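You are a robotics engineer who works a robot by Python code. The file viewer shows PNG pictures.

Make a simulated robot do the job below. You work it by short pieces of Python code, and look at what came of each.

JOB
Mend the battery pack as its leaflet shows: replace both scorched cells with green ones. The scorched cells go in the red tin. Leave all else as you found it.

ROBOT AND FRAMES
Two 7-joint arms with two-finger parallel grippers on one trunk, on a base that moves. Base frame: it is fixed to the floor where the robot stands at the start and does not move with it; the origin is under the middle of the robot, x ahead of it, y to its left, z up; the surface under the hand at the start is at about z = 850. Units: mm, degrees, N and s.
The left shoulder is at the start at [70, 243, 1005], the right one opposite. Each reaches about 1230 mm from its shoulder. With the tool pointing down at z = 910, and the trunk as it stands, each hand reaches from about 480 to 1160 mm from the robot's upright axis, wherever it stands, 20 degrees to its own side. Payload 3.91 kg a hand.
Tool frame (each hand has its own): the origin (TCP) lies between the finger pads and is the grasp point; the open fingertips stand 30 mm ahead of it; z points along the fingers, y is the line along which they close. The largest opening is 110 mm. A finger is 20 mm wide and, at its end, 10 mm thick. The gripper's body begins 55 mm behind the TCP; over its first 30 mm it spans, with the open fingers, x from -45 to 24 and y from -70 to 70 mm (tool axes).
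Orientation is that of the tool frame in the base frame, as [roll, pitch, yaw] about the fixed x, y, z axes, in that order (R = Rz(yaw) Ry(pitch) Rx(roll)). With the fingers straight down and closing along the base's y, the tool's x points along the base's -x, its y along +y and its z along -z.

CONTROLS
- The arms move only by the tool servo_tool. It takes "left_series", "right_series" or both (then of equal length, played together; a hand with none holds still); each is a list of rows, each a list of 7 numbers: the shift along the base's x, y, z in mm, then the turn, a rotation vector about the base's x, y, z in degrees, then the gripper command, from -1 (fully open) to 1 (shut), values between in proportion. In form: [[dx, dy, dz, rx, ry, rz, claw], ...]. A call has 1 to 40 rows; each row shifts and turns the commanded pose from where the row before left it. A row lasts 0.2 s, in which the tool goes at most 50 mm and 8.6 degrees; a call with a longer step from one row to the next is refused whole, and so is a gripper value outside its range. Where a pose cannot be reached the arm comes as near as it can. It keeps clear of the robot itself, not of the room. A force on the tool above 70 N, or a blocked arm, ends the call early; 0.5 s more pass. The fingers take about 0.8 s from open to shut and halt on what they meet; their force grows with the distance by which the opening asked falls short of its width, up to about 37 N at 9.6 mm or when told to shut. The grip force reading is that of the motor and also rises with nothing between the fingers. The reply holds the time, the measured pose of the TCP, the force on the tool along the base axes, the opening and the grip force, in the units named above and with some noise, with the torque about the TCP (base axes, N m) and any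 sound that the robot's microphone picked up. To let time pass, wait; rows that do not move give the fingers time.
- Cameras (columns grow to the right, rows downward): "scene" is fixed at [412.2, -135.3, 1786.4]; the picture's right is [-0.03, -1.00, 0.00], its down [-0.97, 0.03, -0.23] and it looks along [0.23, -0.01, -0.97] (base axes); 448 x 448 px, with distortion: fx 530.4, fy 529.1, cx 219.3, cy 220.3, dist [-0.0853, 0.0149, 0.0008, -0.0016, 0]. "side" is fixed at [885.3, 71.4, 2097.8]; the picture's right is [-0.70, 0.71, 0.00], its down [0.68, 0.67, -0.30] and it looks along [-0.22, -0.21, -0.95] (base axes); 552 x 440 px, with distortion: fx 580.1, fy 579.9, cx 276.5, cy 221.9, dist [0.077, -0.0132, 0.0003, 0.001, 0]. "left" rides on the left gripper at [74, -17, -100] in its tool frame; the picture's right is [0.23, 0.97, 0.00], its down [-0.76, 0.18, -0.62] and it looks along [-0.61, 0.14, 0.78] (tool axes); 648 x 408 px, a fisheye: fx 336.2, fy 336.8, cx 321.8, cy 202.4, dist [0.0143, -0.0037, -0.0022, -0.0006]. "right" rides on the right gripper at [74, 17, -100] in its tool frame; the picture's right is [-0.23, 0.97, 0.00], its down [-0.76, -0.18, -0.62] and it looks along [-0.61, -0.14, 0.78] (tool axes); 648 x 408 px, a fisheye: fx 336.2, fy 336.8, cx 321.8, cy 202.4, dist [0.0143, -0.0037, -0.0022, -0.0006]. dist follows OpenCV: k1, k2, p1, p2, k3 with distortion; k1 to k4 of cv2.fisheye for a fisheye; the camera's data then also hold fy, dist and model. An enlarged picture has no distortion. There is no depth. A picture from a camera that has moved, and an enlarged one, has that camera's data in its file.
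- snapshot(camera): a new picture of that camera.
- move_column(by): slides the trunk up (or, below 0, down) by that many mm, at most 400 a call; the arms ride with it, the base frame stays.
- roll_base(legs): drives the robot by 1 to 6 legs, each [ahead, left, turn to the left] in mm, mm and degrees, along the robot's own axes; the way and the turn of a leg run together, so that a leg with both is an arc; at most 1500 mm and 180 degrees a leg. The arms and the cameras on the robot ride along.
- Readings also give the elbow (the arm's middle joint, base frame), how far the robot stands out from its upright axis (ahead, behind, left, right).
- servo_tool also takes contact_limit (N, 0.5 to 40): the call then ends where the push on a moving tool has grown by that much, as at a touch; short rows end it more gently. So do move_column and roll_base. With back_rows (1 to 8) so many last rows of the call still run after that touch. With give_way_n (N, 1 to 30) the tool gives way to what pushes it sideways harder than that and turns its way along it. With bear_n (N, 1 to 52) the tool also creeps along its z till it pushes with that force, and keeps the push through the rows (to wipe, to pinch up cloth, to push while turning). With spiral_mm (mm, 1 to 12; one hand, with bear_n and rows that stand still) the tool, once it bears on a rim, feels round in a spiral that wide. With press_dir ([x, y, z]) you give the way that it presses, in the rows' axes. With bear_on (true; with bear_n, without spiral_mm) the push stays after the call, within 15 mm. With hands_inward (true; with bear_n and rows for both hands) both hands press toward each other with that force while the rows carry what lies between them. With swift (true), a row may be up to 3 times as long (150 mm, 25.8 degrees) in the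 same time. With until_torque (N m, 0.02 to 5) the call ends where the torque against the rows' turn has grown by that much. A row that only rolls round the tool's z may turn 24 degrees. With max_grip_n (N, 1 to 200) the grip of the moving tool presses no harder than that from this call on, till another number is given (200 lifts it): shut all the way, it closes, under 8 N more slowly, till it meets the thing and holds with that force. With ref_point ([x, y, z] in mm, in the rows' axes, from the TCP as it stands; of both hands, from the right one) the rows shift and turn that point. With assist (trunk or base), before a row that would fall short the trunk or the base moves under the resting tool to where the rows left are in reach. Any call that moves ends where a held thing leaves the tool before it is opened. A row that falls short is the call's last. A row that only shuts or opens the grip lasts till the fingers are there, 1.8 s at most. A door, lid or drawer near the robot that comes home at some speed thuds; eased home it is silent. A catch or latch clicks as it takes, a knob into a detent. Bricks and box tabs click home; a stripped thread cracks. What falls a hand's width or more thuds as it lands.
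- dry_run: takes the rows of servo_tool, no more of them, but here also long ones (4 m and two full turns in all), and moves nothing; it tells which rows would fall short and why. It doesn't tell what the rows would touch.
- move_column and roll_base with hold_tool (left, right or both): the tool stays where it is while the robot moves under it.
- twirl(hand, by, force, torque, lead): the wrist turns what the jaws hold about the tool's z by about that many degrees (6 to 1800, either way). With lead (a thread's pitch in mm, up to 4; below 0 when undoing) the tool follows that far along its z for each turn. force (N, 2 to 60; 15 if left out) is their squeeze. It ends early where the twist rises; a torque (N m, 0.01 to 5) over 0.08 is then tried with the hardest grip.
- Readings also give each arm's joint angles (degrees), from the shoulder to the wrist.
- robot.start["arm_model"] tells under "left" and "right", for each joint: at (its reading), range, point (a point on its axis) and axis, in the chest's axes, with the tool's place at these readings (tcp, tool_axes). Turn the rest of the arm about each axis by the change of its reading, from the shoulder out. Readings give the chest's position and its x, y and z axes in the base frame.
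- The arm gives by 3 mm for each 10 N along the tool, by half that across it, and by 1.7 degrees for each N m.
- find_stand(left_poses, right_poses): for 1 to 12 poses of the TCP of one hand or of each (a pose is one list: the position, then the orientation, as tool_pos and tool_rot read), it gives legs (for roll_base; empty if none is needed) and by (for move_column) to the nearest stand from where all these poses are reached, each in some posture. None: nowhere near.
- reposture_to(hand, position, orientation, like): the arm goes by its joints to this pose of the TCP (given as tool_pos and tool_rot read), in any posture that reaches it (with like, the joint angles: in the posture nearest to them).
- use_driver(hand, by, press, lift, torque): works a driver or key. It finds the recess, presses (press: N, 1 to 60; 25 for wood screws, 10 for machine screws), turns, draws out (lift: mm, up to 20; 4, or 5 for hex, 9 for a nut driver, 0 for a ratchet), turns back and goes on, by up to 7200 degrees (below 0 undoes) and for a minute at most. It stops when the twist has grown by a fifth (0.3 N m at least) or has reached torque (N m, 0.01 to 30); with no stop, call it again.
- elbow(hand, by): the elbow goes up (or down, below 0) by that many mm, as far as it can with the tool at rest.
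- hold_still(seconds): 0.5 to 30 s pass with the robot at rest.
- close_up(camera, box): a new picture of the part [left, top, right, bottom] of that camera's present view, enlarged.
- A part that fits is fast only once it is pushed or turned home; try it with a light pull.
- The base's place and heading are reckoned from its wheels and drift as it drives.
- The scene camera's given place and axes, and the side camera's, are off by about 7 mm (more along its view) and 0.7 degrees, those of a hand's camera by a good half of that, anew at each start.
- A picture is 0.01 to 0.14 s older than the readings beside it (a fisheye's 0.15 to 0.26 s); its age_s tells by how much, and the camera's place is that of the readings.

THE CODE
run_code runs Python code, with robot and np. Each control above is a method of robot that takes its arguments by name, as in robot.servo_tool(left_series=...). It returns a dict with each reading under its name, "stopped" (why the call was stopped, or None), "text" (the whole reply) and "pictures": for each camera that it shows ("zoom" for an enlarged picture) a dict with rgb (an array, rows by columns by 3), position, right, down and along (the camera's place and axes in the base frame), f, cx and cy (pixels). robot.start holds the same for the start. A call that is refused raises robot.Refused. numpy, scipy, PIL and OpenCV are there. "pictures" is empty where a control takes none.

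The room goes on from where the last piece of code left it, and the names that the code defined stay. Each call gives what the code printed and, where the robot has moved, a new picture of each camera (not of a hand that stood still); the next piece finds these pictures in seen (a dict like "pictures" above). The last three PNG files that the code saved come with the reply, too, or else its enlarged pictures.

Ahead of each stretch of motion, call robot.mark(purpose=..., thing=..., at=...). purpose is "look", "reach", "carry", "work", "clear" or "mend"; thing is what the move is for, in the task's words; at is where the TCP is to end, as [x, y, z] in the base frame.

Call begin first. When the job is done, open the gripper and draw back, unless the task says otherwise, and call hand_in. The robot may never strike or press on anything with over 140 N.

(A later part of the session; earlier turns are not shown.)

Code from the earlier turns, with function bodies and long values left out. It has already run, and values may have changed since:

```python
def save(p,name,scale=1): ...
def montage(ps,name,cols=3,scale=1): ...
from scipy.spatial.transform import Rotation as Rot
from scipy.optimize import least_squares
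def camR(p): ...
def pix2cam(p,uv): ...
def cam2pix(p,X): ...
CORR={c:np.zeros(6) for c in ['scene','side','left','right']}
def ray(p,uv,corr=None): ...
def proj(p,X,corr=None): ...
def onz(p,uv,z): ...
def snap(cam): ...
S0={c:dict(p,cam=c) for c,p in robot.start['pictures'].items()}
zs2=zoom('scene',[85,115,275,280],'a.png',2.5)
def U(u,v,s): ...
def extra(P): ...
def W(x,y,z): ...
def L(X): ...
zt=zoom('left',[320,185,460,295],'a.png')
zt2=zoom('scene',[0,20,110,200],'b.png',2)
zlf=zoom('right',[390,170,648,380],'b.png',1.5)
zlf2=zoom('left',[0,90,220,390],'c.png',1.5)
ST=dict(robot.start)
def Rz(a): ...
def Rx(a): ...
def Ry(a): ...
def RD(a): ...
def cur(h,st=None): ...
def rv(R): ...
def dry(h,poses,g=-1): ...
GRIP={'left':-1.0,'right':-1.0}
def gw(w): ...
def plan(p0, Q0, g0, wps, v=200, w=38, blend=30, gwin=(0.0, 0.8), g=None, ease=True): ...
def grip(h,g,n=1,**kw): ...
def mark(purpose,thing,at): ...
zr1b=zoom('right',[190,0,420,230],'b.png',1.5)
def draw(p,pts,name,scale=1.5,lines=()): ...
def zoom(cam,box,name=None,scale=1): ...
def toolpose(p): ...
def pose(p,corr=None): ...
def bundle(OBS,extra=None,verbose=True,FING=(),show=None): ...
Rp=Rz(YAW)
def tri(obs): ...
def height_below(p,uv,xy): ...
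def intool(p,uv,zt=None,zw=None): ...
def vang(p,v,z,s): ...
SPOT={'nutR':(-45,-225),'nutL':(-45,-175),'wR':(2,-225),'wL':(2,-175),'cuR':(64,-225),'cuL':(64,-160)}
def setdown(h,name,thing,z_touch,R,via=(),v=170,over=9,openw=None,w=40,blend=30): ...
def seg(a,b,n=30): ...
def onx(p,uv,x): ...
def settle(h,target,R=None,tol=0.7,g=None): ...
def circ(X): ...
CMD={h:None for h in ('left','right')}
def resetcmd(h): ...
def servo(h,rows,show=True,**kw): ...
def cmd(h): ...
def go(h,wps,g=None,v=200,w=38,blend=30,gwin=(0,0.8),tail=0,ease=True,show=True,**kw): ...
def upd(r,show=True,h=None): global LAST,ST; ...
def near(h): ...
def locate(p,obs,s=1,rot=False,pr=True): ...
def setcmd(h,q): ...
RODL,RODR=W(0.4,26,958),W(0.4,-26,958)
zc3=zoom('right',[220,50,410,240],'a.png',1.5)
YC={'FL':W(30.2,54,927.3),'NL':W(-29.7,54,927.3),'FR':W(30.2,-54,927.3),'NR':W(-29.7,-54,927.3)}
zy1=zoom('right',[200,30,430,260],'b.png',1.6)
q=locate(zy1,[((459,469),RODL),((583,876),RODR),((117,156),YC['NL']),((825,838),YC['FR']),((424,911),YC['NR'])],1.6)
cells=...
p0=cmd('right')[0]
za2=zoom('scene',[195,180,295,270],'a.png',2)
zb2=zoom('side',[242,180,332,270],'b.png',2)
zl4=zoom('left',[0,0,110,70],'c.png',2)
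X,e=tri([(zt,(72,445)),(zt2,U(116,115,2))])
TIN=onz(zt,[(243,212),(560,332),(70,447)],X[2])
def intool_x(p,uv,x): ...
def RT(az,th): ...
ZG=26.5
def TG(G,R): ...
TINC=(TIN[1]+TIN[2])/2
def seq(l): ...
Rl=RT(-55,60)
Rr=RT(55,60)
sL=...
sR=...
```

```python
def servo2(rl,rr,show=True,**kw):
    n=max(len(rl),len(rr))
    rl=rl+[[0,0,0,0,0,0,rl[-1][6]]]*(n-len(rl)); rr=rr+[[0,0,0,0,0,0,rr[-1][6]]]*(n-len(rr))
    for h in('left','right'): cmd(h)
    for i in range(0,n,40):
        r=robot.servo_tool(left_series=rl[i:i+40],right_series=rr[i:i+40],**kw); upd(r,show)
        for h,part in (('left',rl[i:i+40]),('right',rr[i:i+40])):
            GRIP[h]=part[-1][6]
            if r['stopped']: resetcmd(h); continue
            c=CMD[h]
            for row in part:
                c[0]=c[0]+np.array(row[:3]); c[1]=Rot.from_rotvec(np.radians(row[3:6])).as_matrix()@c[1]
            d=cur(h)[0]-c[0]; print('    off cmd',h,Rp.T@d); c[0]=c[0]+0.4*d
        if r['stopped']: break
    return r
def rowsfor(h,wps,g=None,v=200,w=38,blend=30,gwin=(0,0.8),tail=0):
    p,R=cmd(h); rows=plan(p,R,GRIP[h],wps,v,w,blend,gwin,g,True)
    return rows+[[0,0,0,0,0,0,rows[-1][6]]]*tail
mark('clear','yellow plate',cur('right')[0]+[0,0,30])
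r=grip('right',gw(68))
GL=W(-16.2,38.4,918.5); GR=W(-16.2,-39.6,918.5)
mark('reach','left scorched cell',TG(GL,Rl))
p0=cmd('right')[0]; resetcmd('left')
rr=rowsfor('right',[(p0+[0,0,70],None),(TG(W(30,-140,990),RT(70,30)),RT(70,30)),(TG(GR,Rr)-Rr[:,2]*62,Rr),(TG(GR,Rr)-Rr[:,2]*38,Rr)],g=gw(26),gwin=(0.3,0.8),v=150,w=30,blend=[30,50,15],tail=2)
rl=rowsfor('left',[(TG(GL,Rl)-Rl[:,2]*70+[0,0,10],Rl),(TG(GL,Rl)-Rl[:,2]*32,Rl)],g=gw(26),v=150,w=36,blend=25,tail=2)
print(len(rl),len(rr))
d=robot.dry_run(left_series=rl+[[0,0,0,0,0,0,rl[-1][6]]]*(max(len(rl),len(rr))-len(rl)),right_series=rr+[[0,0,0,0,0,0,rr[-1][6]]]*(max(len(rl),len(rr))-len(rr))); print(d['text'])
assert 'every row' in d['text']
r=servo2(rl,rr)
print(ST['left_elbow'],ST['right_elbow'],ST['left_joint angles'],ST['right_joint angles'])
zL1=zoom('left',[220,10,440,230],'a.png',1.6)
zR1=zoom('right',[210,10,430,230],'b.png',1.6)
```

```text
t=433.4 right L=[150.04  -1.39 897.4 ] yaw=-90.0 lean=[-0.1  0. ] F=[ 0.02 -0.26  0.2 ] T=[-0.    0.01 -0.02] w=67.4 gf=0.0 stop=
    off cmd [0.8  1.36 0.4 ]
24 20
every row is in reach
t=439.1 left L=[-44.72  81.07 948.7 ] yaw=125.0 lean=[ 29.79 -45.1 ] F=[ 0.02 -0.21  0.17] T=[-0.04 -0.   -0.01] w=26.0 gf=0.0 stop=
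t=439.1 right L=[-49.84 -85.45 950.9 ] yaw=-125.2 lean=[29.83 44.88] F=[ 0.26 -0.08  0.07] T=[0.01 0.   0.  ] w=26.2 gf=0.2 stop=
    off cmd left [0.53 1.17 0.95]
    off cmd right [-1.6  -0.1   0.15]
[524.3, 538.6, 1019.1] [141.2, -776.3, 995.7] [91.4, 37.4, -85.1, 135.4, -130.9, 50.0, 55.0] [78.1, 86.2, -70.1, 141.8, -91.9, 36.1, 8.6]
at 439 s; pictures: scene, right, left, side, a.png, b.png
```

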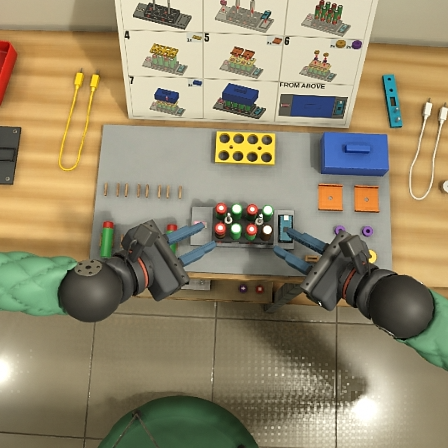

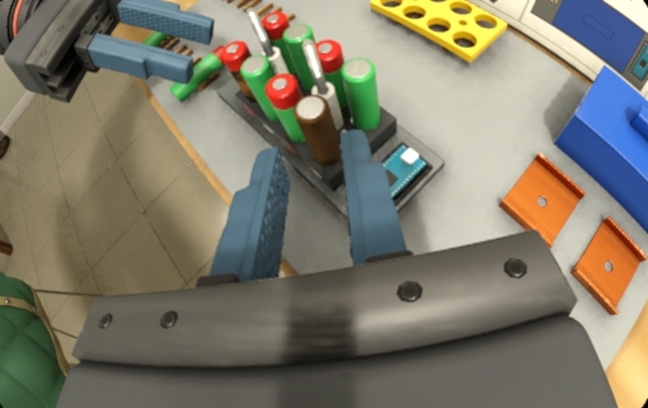

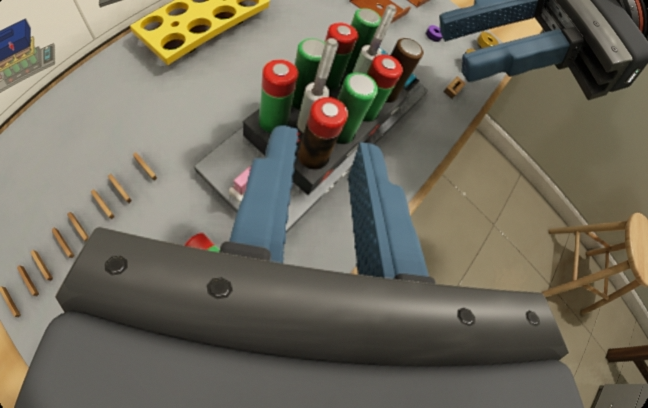

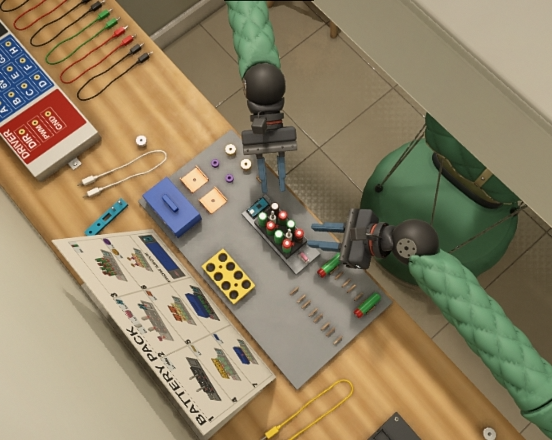

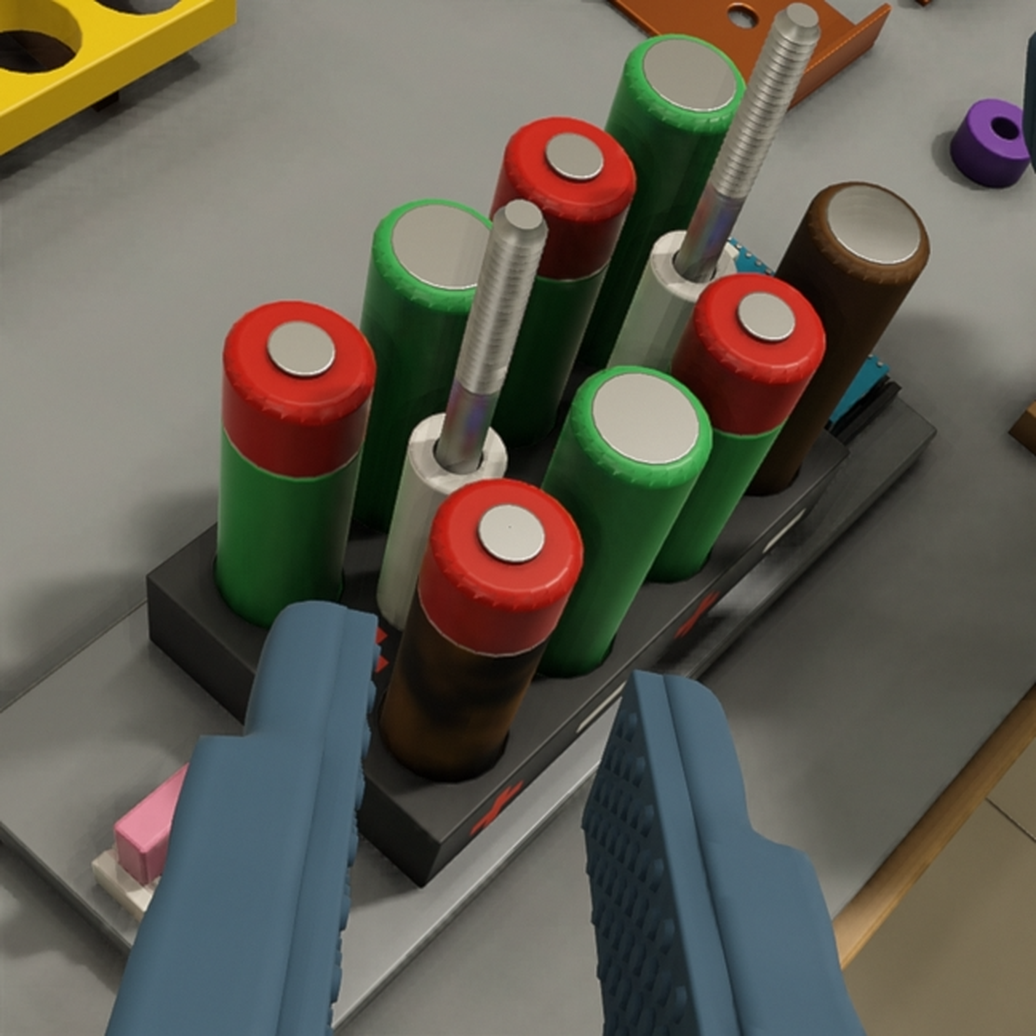

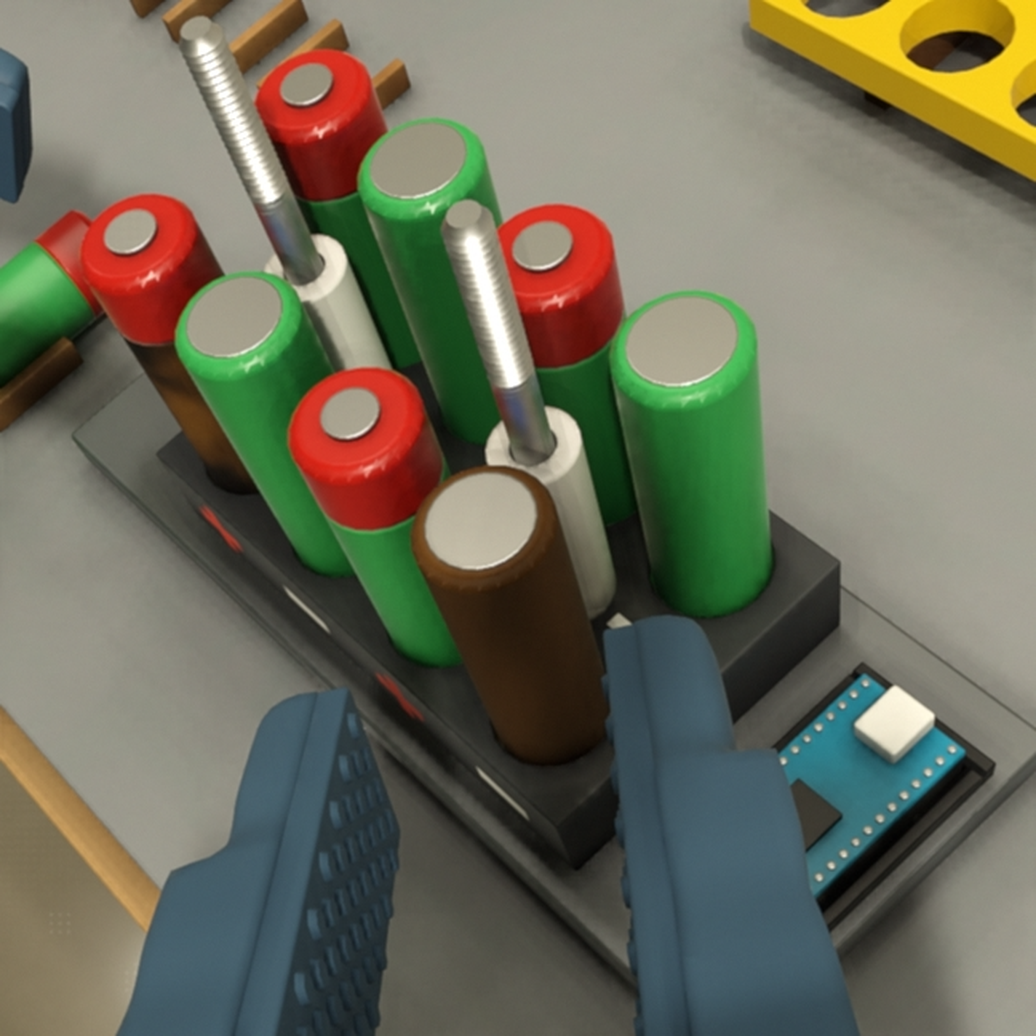

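```python
FL_=[(zlf2,U(889,151,1.5),1,-1),(zlf2,U(890,232,1.5),-1,-1),(S0['left'],(447,162),1,1),(zt,(480,112),-1,1),
     (zL1,U(378,617,1.6),1,-1),(zL1,U(634,671,1.6),1,1),(zL1,U(582,822,1.6),-1,1)]
def fitfing(cam,F):
    c0=CORR[cam].copy()
    def res(v,pr=False):
        corr=dict(CORR); corr[cam]=v; r=[]
        for p,uv,sx,sy in F:
            t,R=p['tool']; e=proj(p,t+R@np.array([sx*9.84,sy*(p['w']/2+1.09),29.87]),corr)[0]-uv
            r+=list(e/(1.0 if 'model' not in p else 1.5))
            if pr: print(e,end=' ')
        return np.r_[r,(v[:3]-c0[:3])/1.5,(v[3:]-c0[3:])/0.2]
    res(c0,True); print()
    s=least_squares(res,c0,loss='soft_l1'); res(s.x,True); print('\n',c0,s.x); return s.x
CORR['left']=fitfing('left',FL_)
_=fitfing('right',[(zR1,U(349,689,1.6),1,-1),(zR1,U(400,830,1.6),-1,-1),(zR1,U(604,630,1.6),1,1)])
PO=np.array([0.85,-0.65,0])
def PK(x,y,z): return W(x+PO[0],y+PO[1],z)
ZC,ZR,ZB=932.7,958,885.7
oL=[((521,215),PK(0,26,ZR)),((798,16),PK(0,-26,ZR)),((511,532),PK(-17,39,ZC)),((646,417),PK(-17,13,ZC)),((766,316),PK(-17,-13,ZC)),((875,225),PK(-17,-39,ZC)),((301,348),PK(17,39,ZC)),((574,156),PK(17,-13,ZC)),((690,74),PK(17,-39,ZC)),((147,578),PK(30,54,ZB)),((440,848),PK(-30,54,ZB)),((848,452),PK(-30,-54,ZB))]
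oR=[((465,215),PK(0,-26,ZR)),((198,30),PK(0,26,ZR)),((481,520),PK(-17,-39,ZC)),((350,413),PK(-17,-13,ZC)),((235,317),PK(-17,13,ZC)),((130,231),PK(-17,39,ZC)),((682,340),PK(17,-39,ZC)),((542,245),PK(17,-13,ZC)),((418,161),PK(17,13,ZC)),((306,84),PK(17,39,ZC)),((840,562),PK(30,-54,ZB)),((558,829),PK(-30,-54,ZB)),((158,453),PK(-30,54,ZB))]
qL=locate(zL1,oL,1.6,rot=True); qR=locate(zR1,oR,1.6,rot=True)
for (a,A),(b,B) in [(oL[0],oR[1]),(oL[1],oR[0]),(oL[2],oR[5]),(oL[5],oR[2]),(oL[3],oR[4]),(oL[4],oR[3]),(oL[6],oR[9]),(oL[8],oR[6]),(oL[10],oR[12]),(oL[11],oR[11])]:
    X,e=tri([(qL,U(*a,1.6)),(qR,U(*b,1.6))]); print(L(X)-PO,e)
print('block bottom',height_below(qL,U(421,886,1.6),PK(-30,54,0)),height_below(qR,U(577,869,1.6),PK(-30,-54,0)))
```

```text
[ 1.23 -1.46] [ 0.71 -1.32] [-1.99 -0.3 ] [-0.13  0.89] [ 0.01 -3.22] [ 2.81 -2.52] [ 3.46 -3.64] 
[0.23 0.49] [0.01 0.55] [-2.21 -0.  ] [-0.62  2.42] [-1.5  -0.61] [ 1.64 -0.68] [ 2.74 -1.77] 
 [ 0.59 -2.17  0.68  0.06 -0.03  0.12] [ 0.79 -2.64  0.8   0.04 -0.06  0.37]
[-0.75 -0.17] [0.12 3.12] [1.26 1.78] 
[-0.38 -1.8 ] [0.25 0.8 ] [0.14 0.34] 
 [ 2.32  0.07 -1.17  0.65  0.16  0.13] [ 2.41  0.51 -2.5   0.62  0.15  0.16]
true tool [-45.85  80.69 948.3 ] minus reading [-1.13 -0.38 -0.4 ] rot [ 0.2  -0.02  0.24] res [1.33 2.39 0.4  0.63 0.48 1.76 1.05 0.84 1.58 1.86 1.01 2.77]
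true tool [-50.05 -86.07 950.56] minus reading [-0.21 -0.62 -0.34] rot [-0.04  0.15 -0.03] res [1.09 1.87 0.31 0.64 0.27 0.82 0.89 0.85 0.3  0.87 1.28 1.5  2.85]
[  0.12  25.97 957.67] [0.05 0.05]
[  0.16 -25.84 957.65] [0.07 0.07]
[-17.03  39.07 932.86] [0.04 0.04]
[-17.2  -39.11 932.91] [0.14 0.14]
[-16.98  12.95 932.8 ] [0.01 0.01]
[-17.11 -12.98 932.8 ] [0.01 0.01]
[ 17.    39.02 932.93] [0.05 0.05]
[ 16.95 -39.12 933.01] [0.04 0.04]
[-29.63  53.93 885.  ] [0.27 0.27]
[-29.63 -54.02 884.95] [0.26 0.26]
block bottom 869.8456679225903 869.1216804399841
at 439 s; pictures: none, as the robot has not moved
```

```python
ZC,ZR,ZB=932.9,957.7,885.2
setcmd('left',qL); setcmd('right',qR)
GL=PK(-17,39,918.5); GR=PK(-17,-39,918.5)
mark('reach','left scorched cell',TG(GL,Rl))
r=go('left',[(TG(GL,Rl)-Rl[:,2]*18,Rl),(TG(GL,Rl),Rl)],v=45,blend=8,tail=1)
assert not r['stopped']
r=grip('left',1.0,max_grip_n=30)
zL2=zoom('left',[220,10,440,230],'a.png',1.6)
assert 15<ST['left_width']<19.5
mark('carry','left scorched cell',TG(GL,Rl)+[0,0,26])
r=go('left',[(cmd('left')[0]+[0,0,26],None)],v=22,ease=False,contact_limit=8)
zL3=zoom('left',[220,10,440,230],'b.png',1.6)
```

```text
t=440.6 left L=[-28.37  56.4  934.4 ] yaw=125.0 lean=[ 29.84 -45.31] F=[ 0.51 -0.16 -0.1 ] T=[-0.02 -0.   -0.03] w=26.0 gf=0.1 stop=
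    off cmd [ 0.94 -0.75  2.65]
t=441.9 left L=[-28.47  56.29 934.  ] yaw=125.0 lean=[ 29.78 -45.28] F=[0.5  0.15 0.02] T=[-0.01 -0.01 -0.01] w=17.1 gf=24.3 stop=
    off cmd [ 0.73 -0.76  1.9 ]
t=443.8 left L=[-30.5   56.74 955.4 ] yaw=125.0 lean=[ 29.71 -45.16] F=[ 0.61 -0.16 -0.1 ] T=[ 0.03  0.   -0.01] w=17.1 gf=25.4 stop=
    off cmd [-1.42 -0.19 -2.99]
at 444 s; pictures: scene, left, side, a.png, b.png
```

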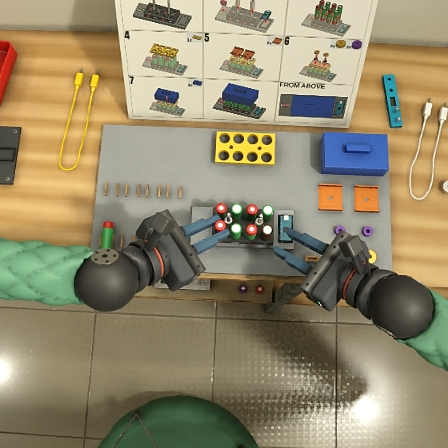

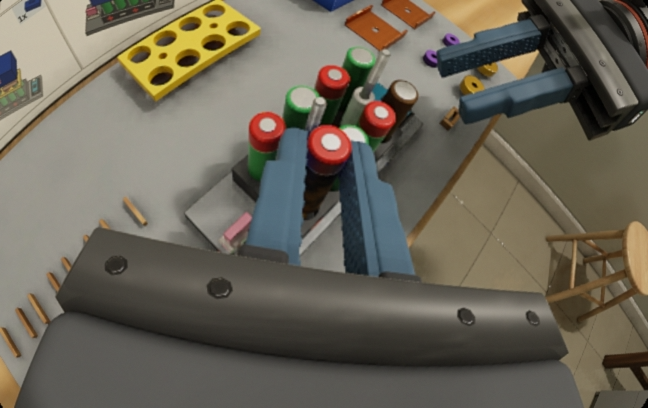

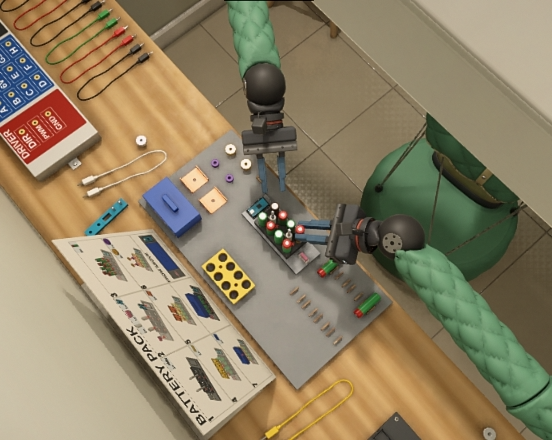

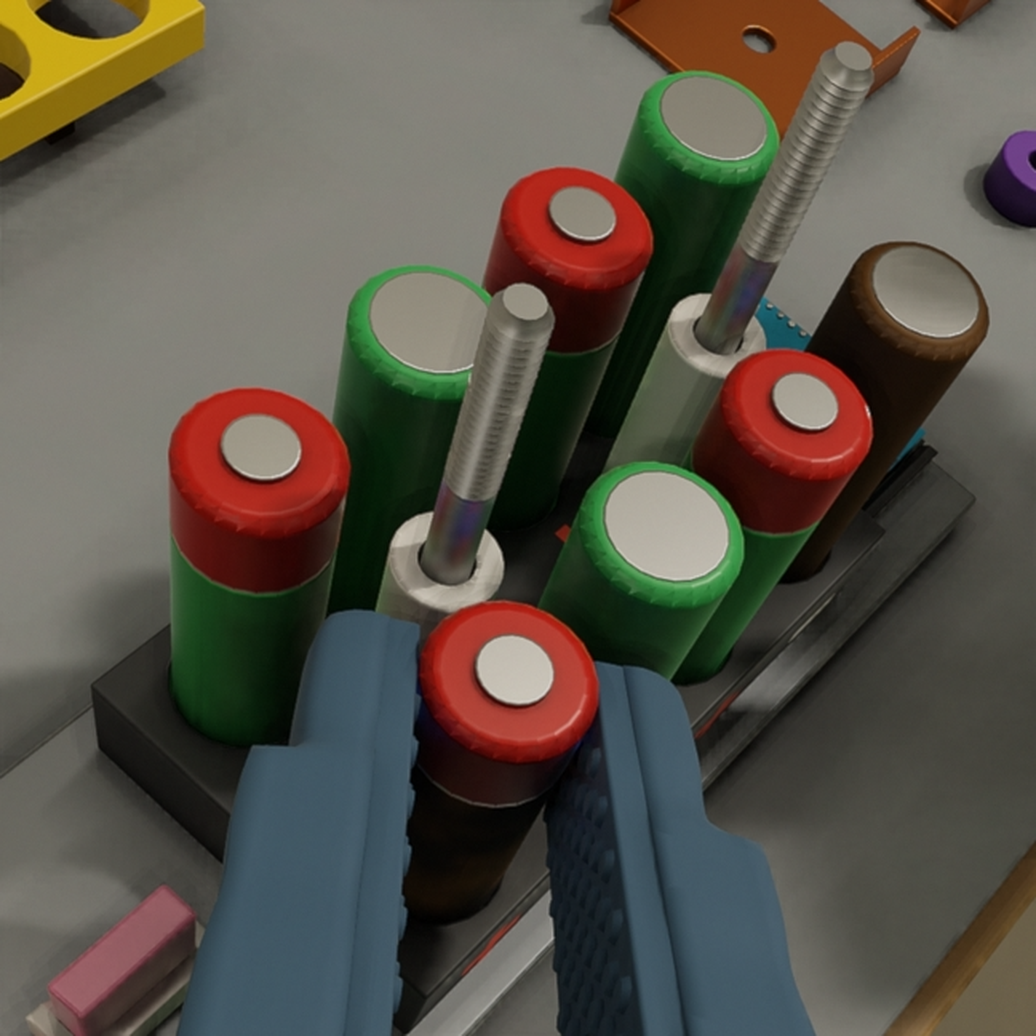

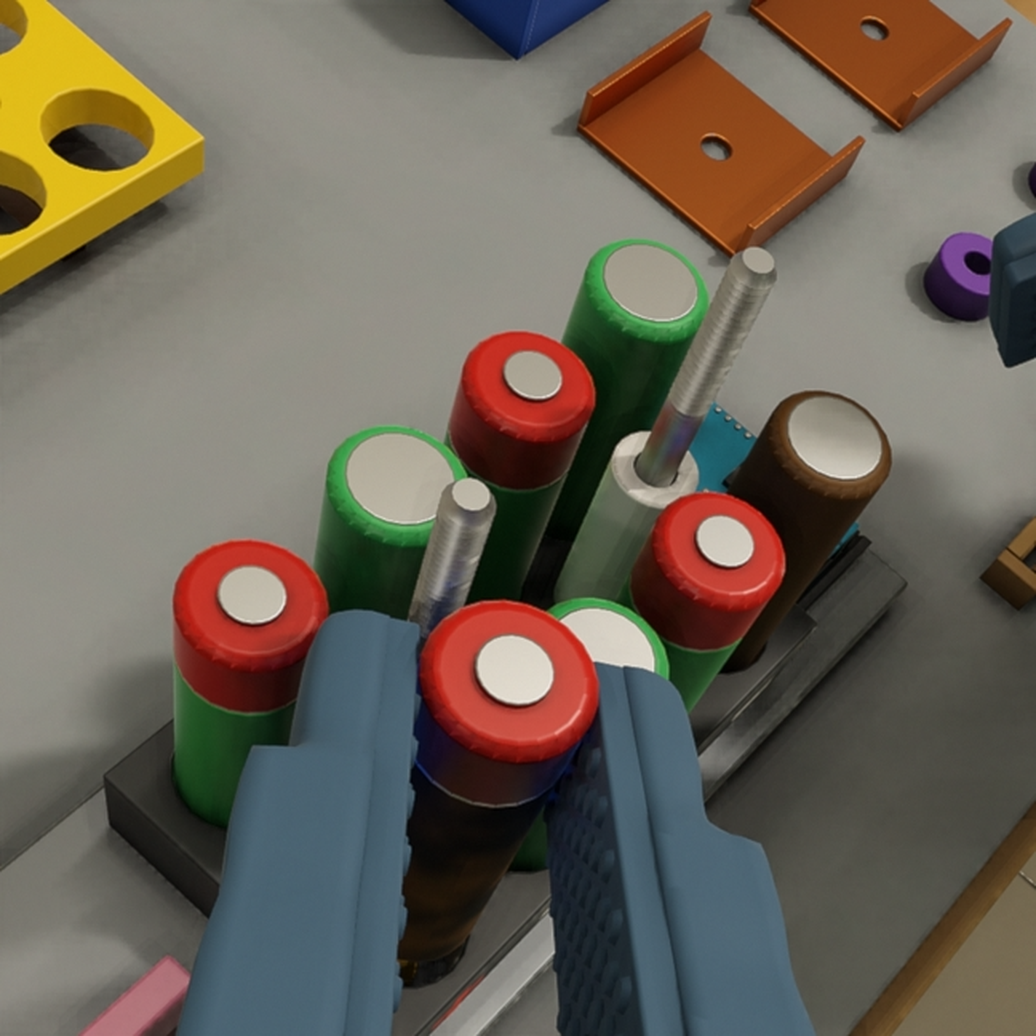

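```python
def packobs(**k):
    M={'rL':(0,26,ZR),'rR':(0,-26,ZR),'NL':(-17,39,ZC),'N2':(-17,13,ZC),'N3':(-17,-13,ZC),'NR':(-17,-39,ZC),'FL':(17,39,ZC),'F2':(17,13,ZC),'F3':(17,-13,ZC),'FR':(17,-39,ZC),
       'bFL':(29.7,54,ZB),'bFR':(29.7,-54,ZB),'bNL':(-29.7,54,ZB),'bNR':(-29.7,-54,ZB)}
    return [(uv,PK(*M[n])) for n,uv in k.items()]
q2_=locate(zL2,packobs(rL=(524,302),rR=(853,59),N2=(666,526),N3=(805,401),NR=(925,291),FL=(261,447),F3=(582,213),FR=(713,117),bFL=(92,687)),1.6,rot=True)
q3_=locate(zL3,packobs(rL=(470,494),rR=(757,262),N3=(724,541),NR=(834,437),FL=(251,594),F3=(532,375),FR=(650,282),bFL=(105,776)),1.6,rot=True)
print('aim was',L(TG(GL,Rl)))
print('cell top',L(onz(q2_,U(514,670,1.6),ZC))-PO, intool(q2_,U(514,670,1.6),zw=ZC))
print('back edge',onz(zt2,[U(0,47,2),U(650,72,2)],854))
print('wall foot (left cam)',onz(zlf2,[U(820,408,1.5),U(868,417,1.5)],854), onz(zlf,[U(725,340,1.5),U(905,318,1.5)],854))
print('tin floor corner',onz(zt,(336,462),857), 'outer foot',onz(zt,[(238,143),(530,255),(68,372)],854.5))
a=zoom('scene',[0,0,130,130],'a.png',1.8)
b=zoom('side',[150,340,400,440],'b.png',1.8)
```

```text
true tool [-30.29  57.26 932.67] minus reading [-1.82  0.97 -1.33] rot [0.23 0.1  0.25] res [1.   0.91 1.25 0.52 0.19 0.52 0.21 0.61 1.35]
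true tool [-29.94  57.21 958.44] minus reading [0.56 0.47 3.04] rot [ 0.05 -0.    0.28] res [0.5  0.39 0.8  0.11 0.98 0.44 0.28 1.57]
aim was [-29.31  57.15 931.75]
cell top [-17.51  38.86 932.9 ] [11.96 -0.12 20.14]
back edge [[1052.88  318.58  854.  ]
 [1033.14   50.14  854.  ]]
wall foot (left cam) [[1025.75  -28.61  854.  ]
 [1028.08    9.3   854.  ]] [[1046.    184.45  854.  ]
 [1049.99  318.29  854.  ]]
tin floor corner [1021.54  369.96  857.  ] outer foot [[875.71 280.09 854.5 ]
 [901.58 398.09 854.5 ]
 [996.16 252.1  854.5 ]]
at 444 s; pictures: a.png, b.png
```

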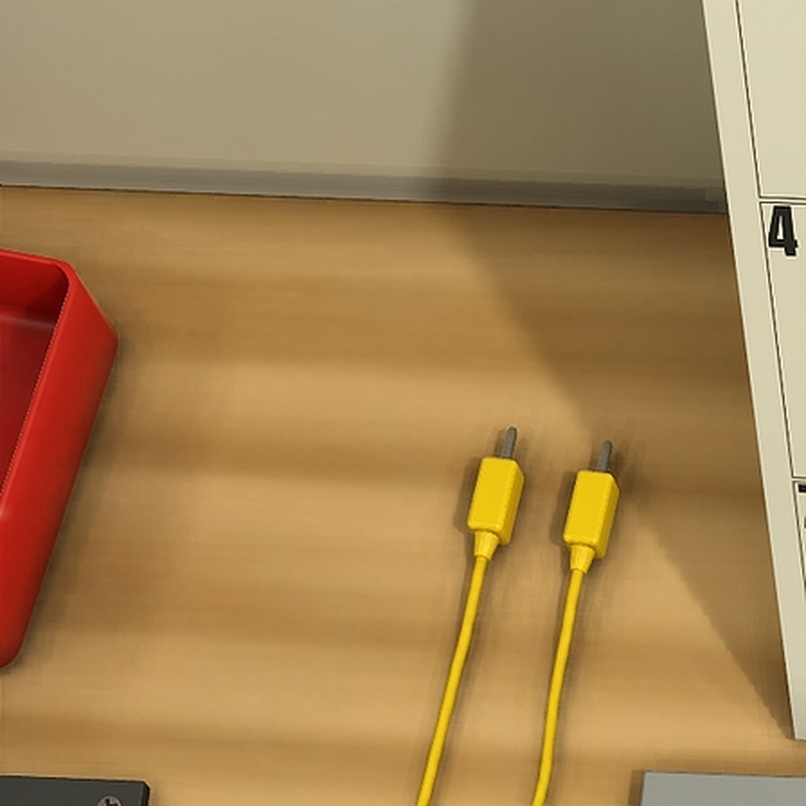

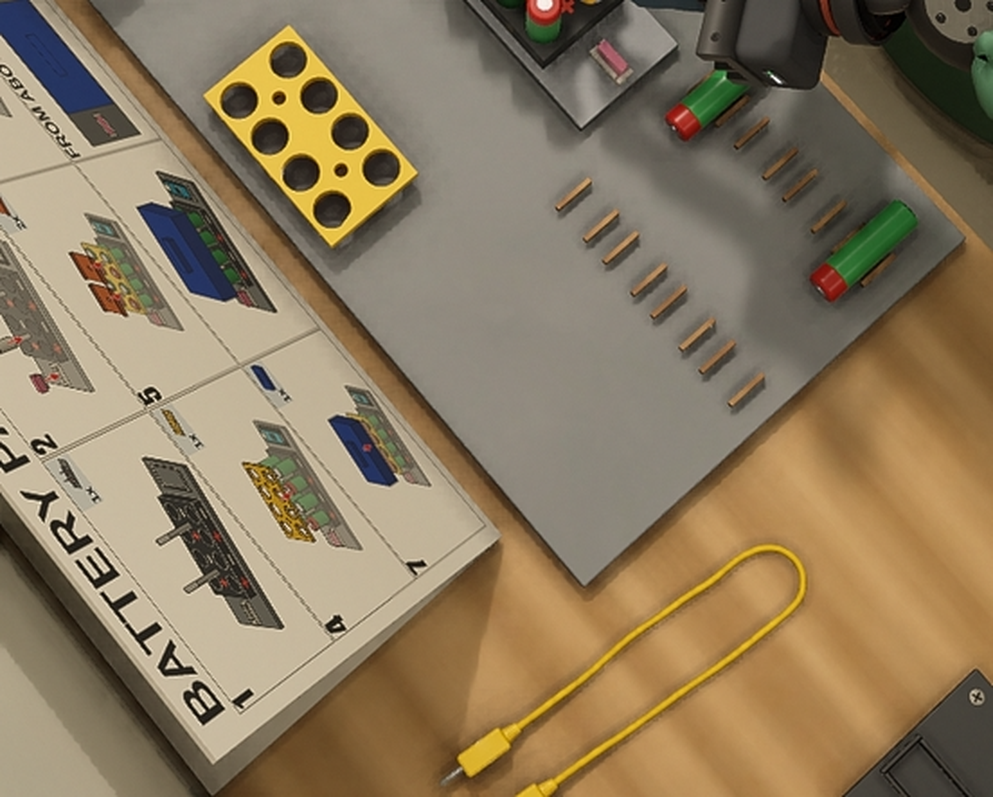

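```python
setcmd('left',q3_)
ta=np.radians(-11.4); tx=np.array([np.cos(ta),np.sin(ta),0]); ty=np.array([-np.sin(ta),np.cos(ta),0])
TINC=np.array([950.0,326.0,0])
def TN(x,y,z): return TINC+tx*x+ty*y+[0,0,z]
Rt=RT(-97.2,-30)
Gt=TN(14,-16,866)
mark('carry','left scorched cell',TG(Gt,Rt))
wp=seq([(W(-36,70,985),Rl),(W(110,310,1000),RT(-78,15)),(Gt+[0,0,110],Rt),(Gt+[0,0,48],Rt)])
rows=rowsfor('left',wp,v=190,w=36,blend=[20,80,35],tail=1)
print(len(rows),robot.dry_run(left_series=rows)['text'])
r=servo('left',rows)
print(ST['left_elbow'],ST['left_joint angles'])
zT=zoom('left',[150,0,500,260])
draw(zT,[],'a.png',1.5,[np.array([TN(-62,-62,890),TN(62,-62,890),TN(62,62,890),TN(-62,62,890),TN(-62,-62,890)])])
```

```text
21 every row is in reach
t=448.1 left L=[301.88 501.98 937.6 ] yaw=83.0 lean=[ 2.97 29.13] F=[-0.05  0.7  -0.7 ] T=[ 0.   -0.03 -0.02] w=17.1 gf=25.4 stop=
    off cmd [-1.25  0.05  0.65]
[526.3, 497.4, 1143.3] [107.9, 32.0, -109.1, 75.4, -98.7, 99.3, -62.1]
at 448 s; pictures: scene, left, side, a.png
```

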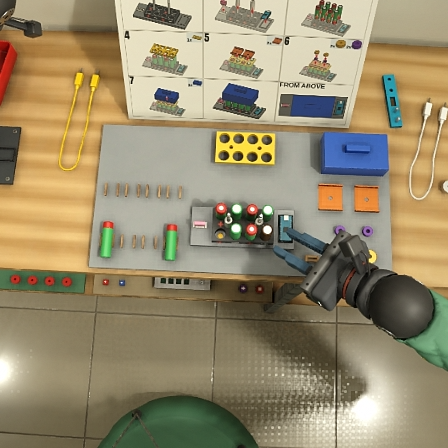

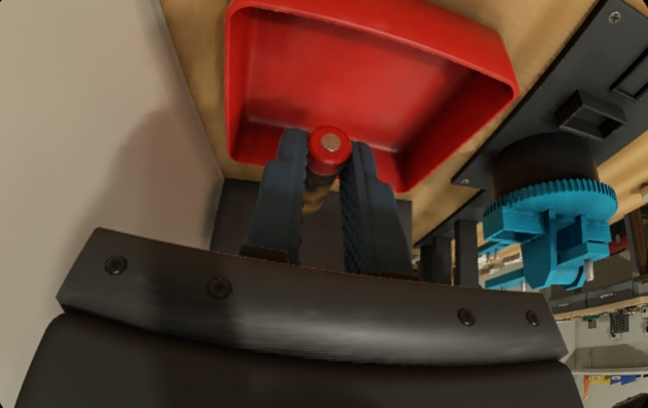

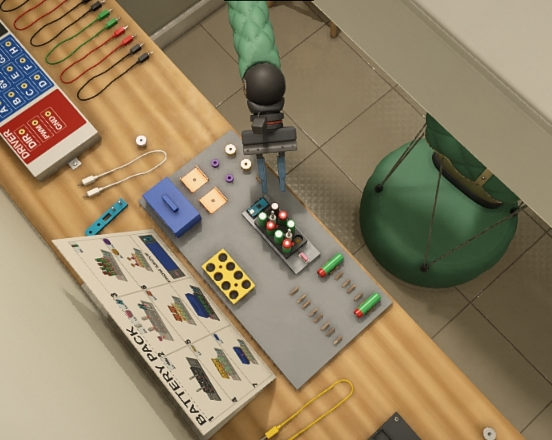

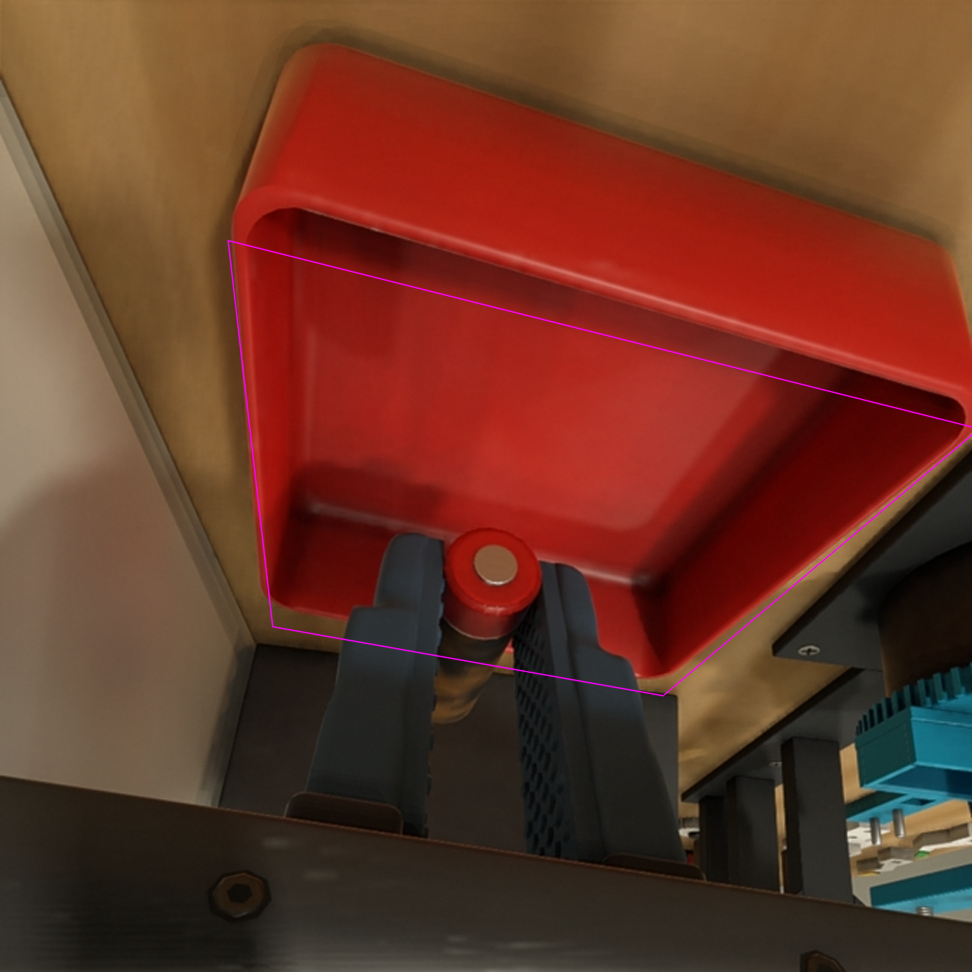

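```python
r=go('left',[(TG(Gt+[0,0,9],Rt),Rt)],v=70)
r=go('left',[(TG(Gt+[0,0,-7],Rt),Rt)],v=14,ease=False,contact_limit=3)
print('G',cur('left')[0]+cur('left')[1][:,2]*27)
mark('clear','left scorched cell',cur('left')[0]+[0,0,60])
r=grip('left',gw(27))
zT2=zoom('left',[150,0,500,260],'a.png',1.5)
```

```text
t=449.4 left L=[302.76 500.95 897.  ] yaw=83.0 lean=[ 2.97 29.13] F=[-0.78 -0.36  0.7 ] T=[-0.02 -0.02 -0.01] w=17.1 gf=25.1 stop=
    off cmd [-0.37 -0.99 -0.95]
t=451.1 left L=[303.79 501.92 885.2 ] yaw=83.2 lean=[ 2.79 29.75] F=[ 0.92 -0.23  1.5 ] T=[-0.01 -0.01 -0.03] w=17.1 gf=25.2 stop=stopped in row 6 (left hand): the force on the tool changed by as much as was asked; the commanded pose now li
G [960.89 307.77 861.8 ]
t=451.9 left L=[303.68 502.12 884.8 ] yaw=83.2 lean=[ 3.21 29.89] F=[-0.04 -0.02  0.56] T=[-0.    0.03  0.02] w=27.0 gf=0.1 stop=
    off cmd [-0.11  0.19 -0.4 ]
at 452 s; pictures: scene, left, side, a.png
```

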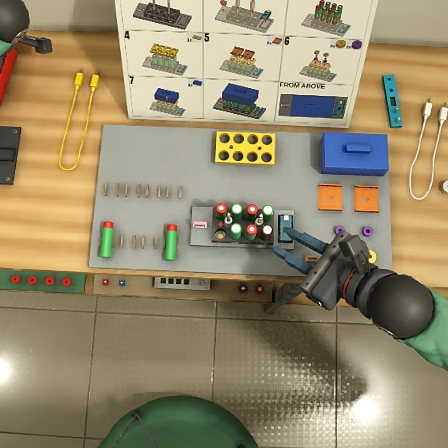

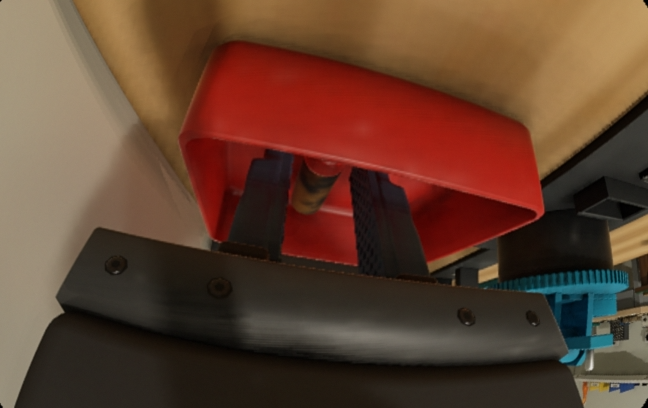

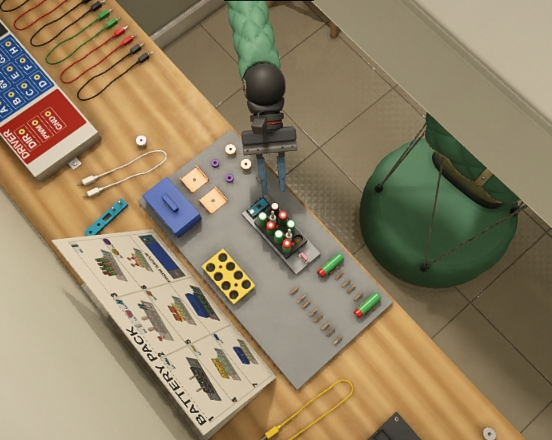

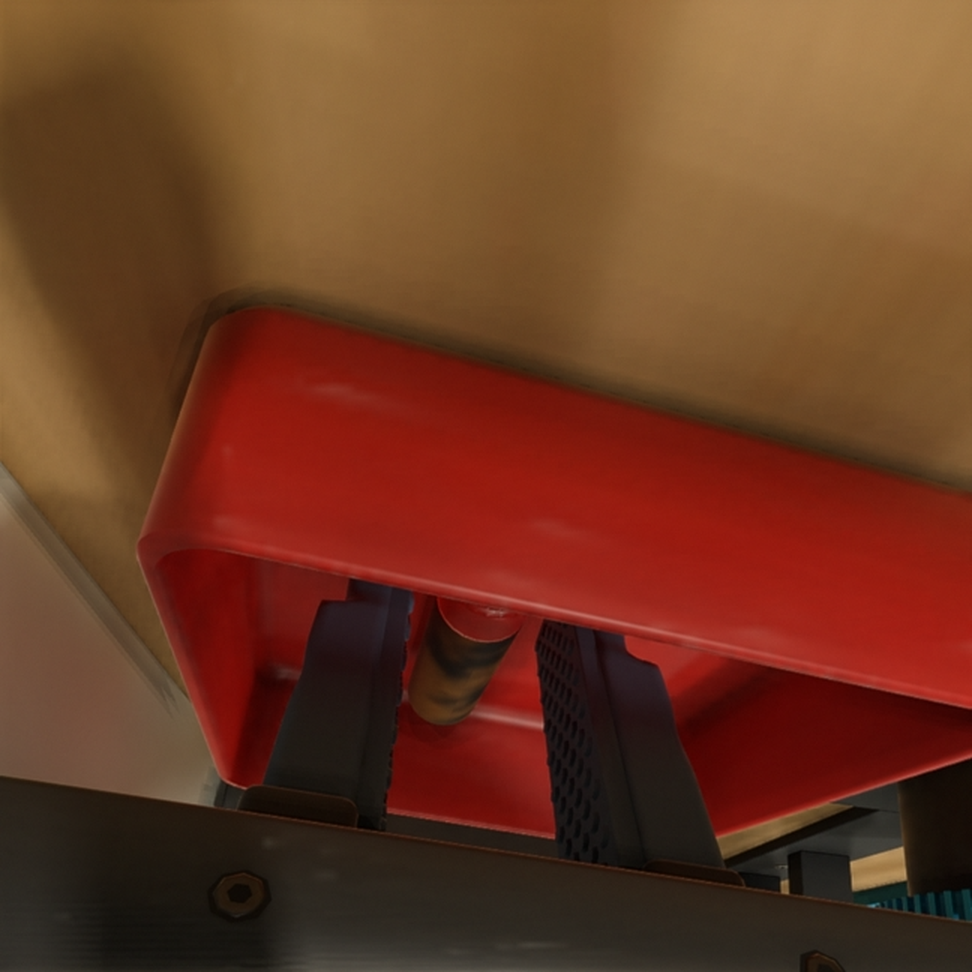

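```python
Rg=RT(0,-30); G2=W(-14,239.2,868.5)
mark('reach','green cell',TG(G2,Rg))
p0=cmd('left')[0]
wp=[(p0+[0,0,95],None)]+seq([(G2+[20,15,100],Rg),(G2+[0,0,26],Rg)])
rows=rowsfor('left',wp,v=190,w=36,blend=[35,40],tail=2)
print(len(rows),robot.dry_run(left_series=rows)['text'])
r=servo('left',rows)
print(ST['left_elbow'],ST['left_joint angles'])
zG=zoom('left',[230,40,430,240],'a.png',1.6)
a=zoom('right',[0,0,330,200],'b.png',1.6)
```

```text
23 every row is in reach
t=456.7 left L=[ -0.49 239.23 918.2 ] yaw=179.7 lean=[-29.7   0.3] F=[ 0.02 -0.18 -0.39] T=[-0.01  0.03  0.01] w=27.0 gf=0.1 stop=
    off cmd [0.26 0.03 0.75]
[499.0, 467.1, 1253.5] [121.9, 27.9, -121.5, 106.2, -40.3, 84.8, 55.6]
at 457 s; pictures: scene, left, side, a.png, b.png
```

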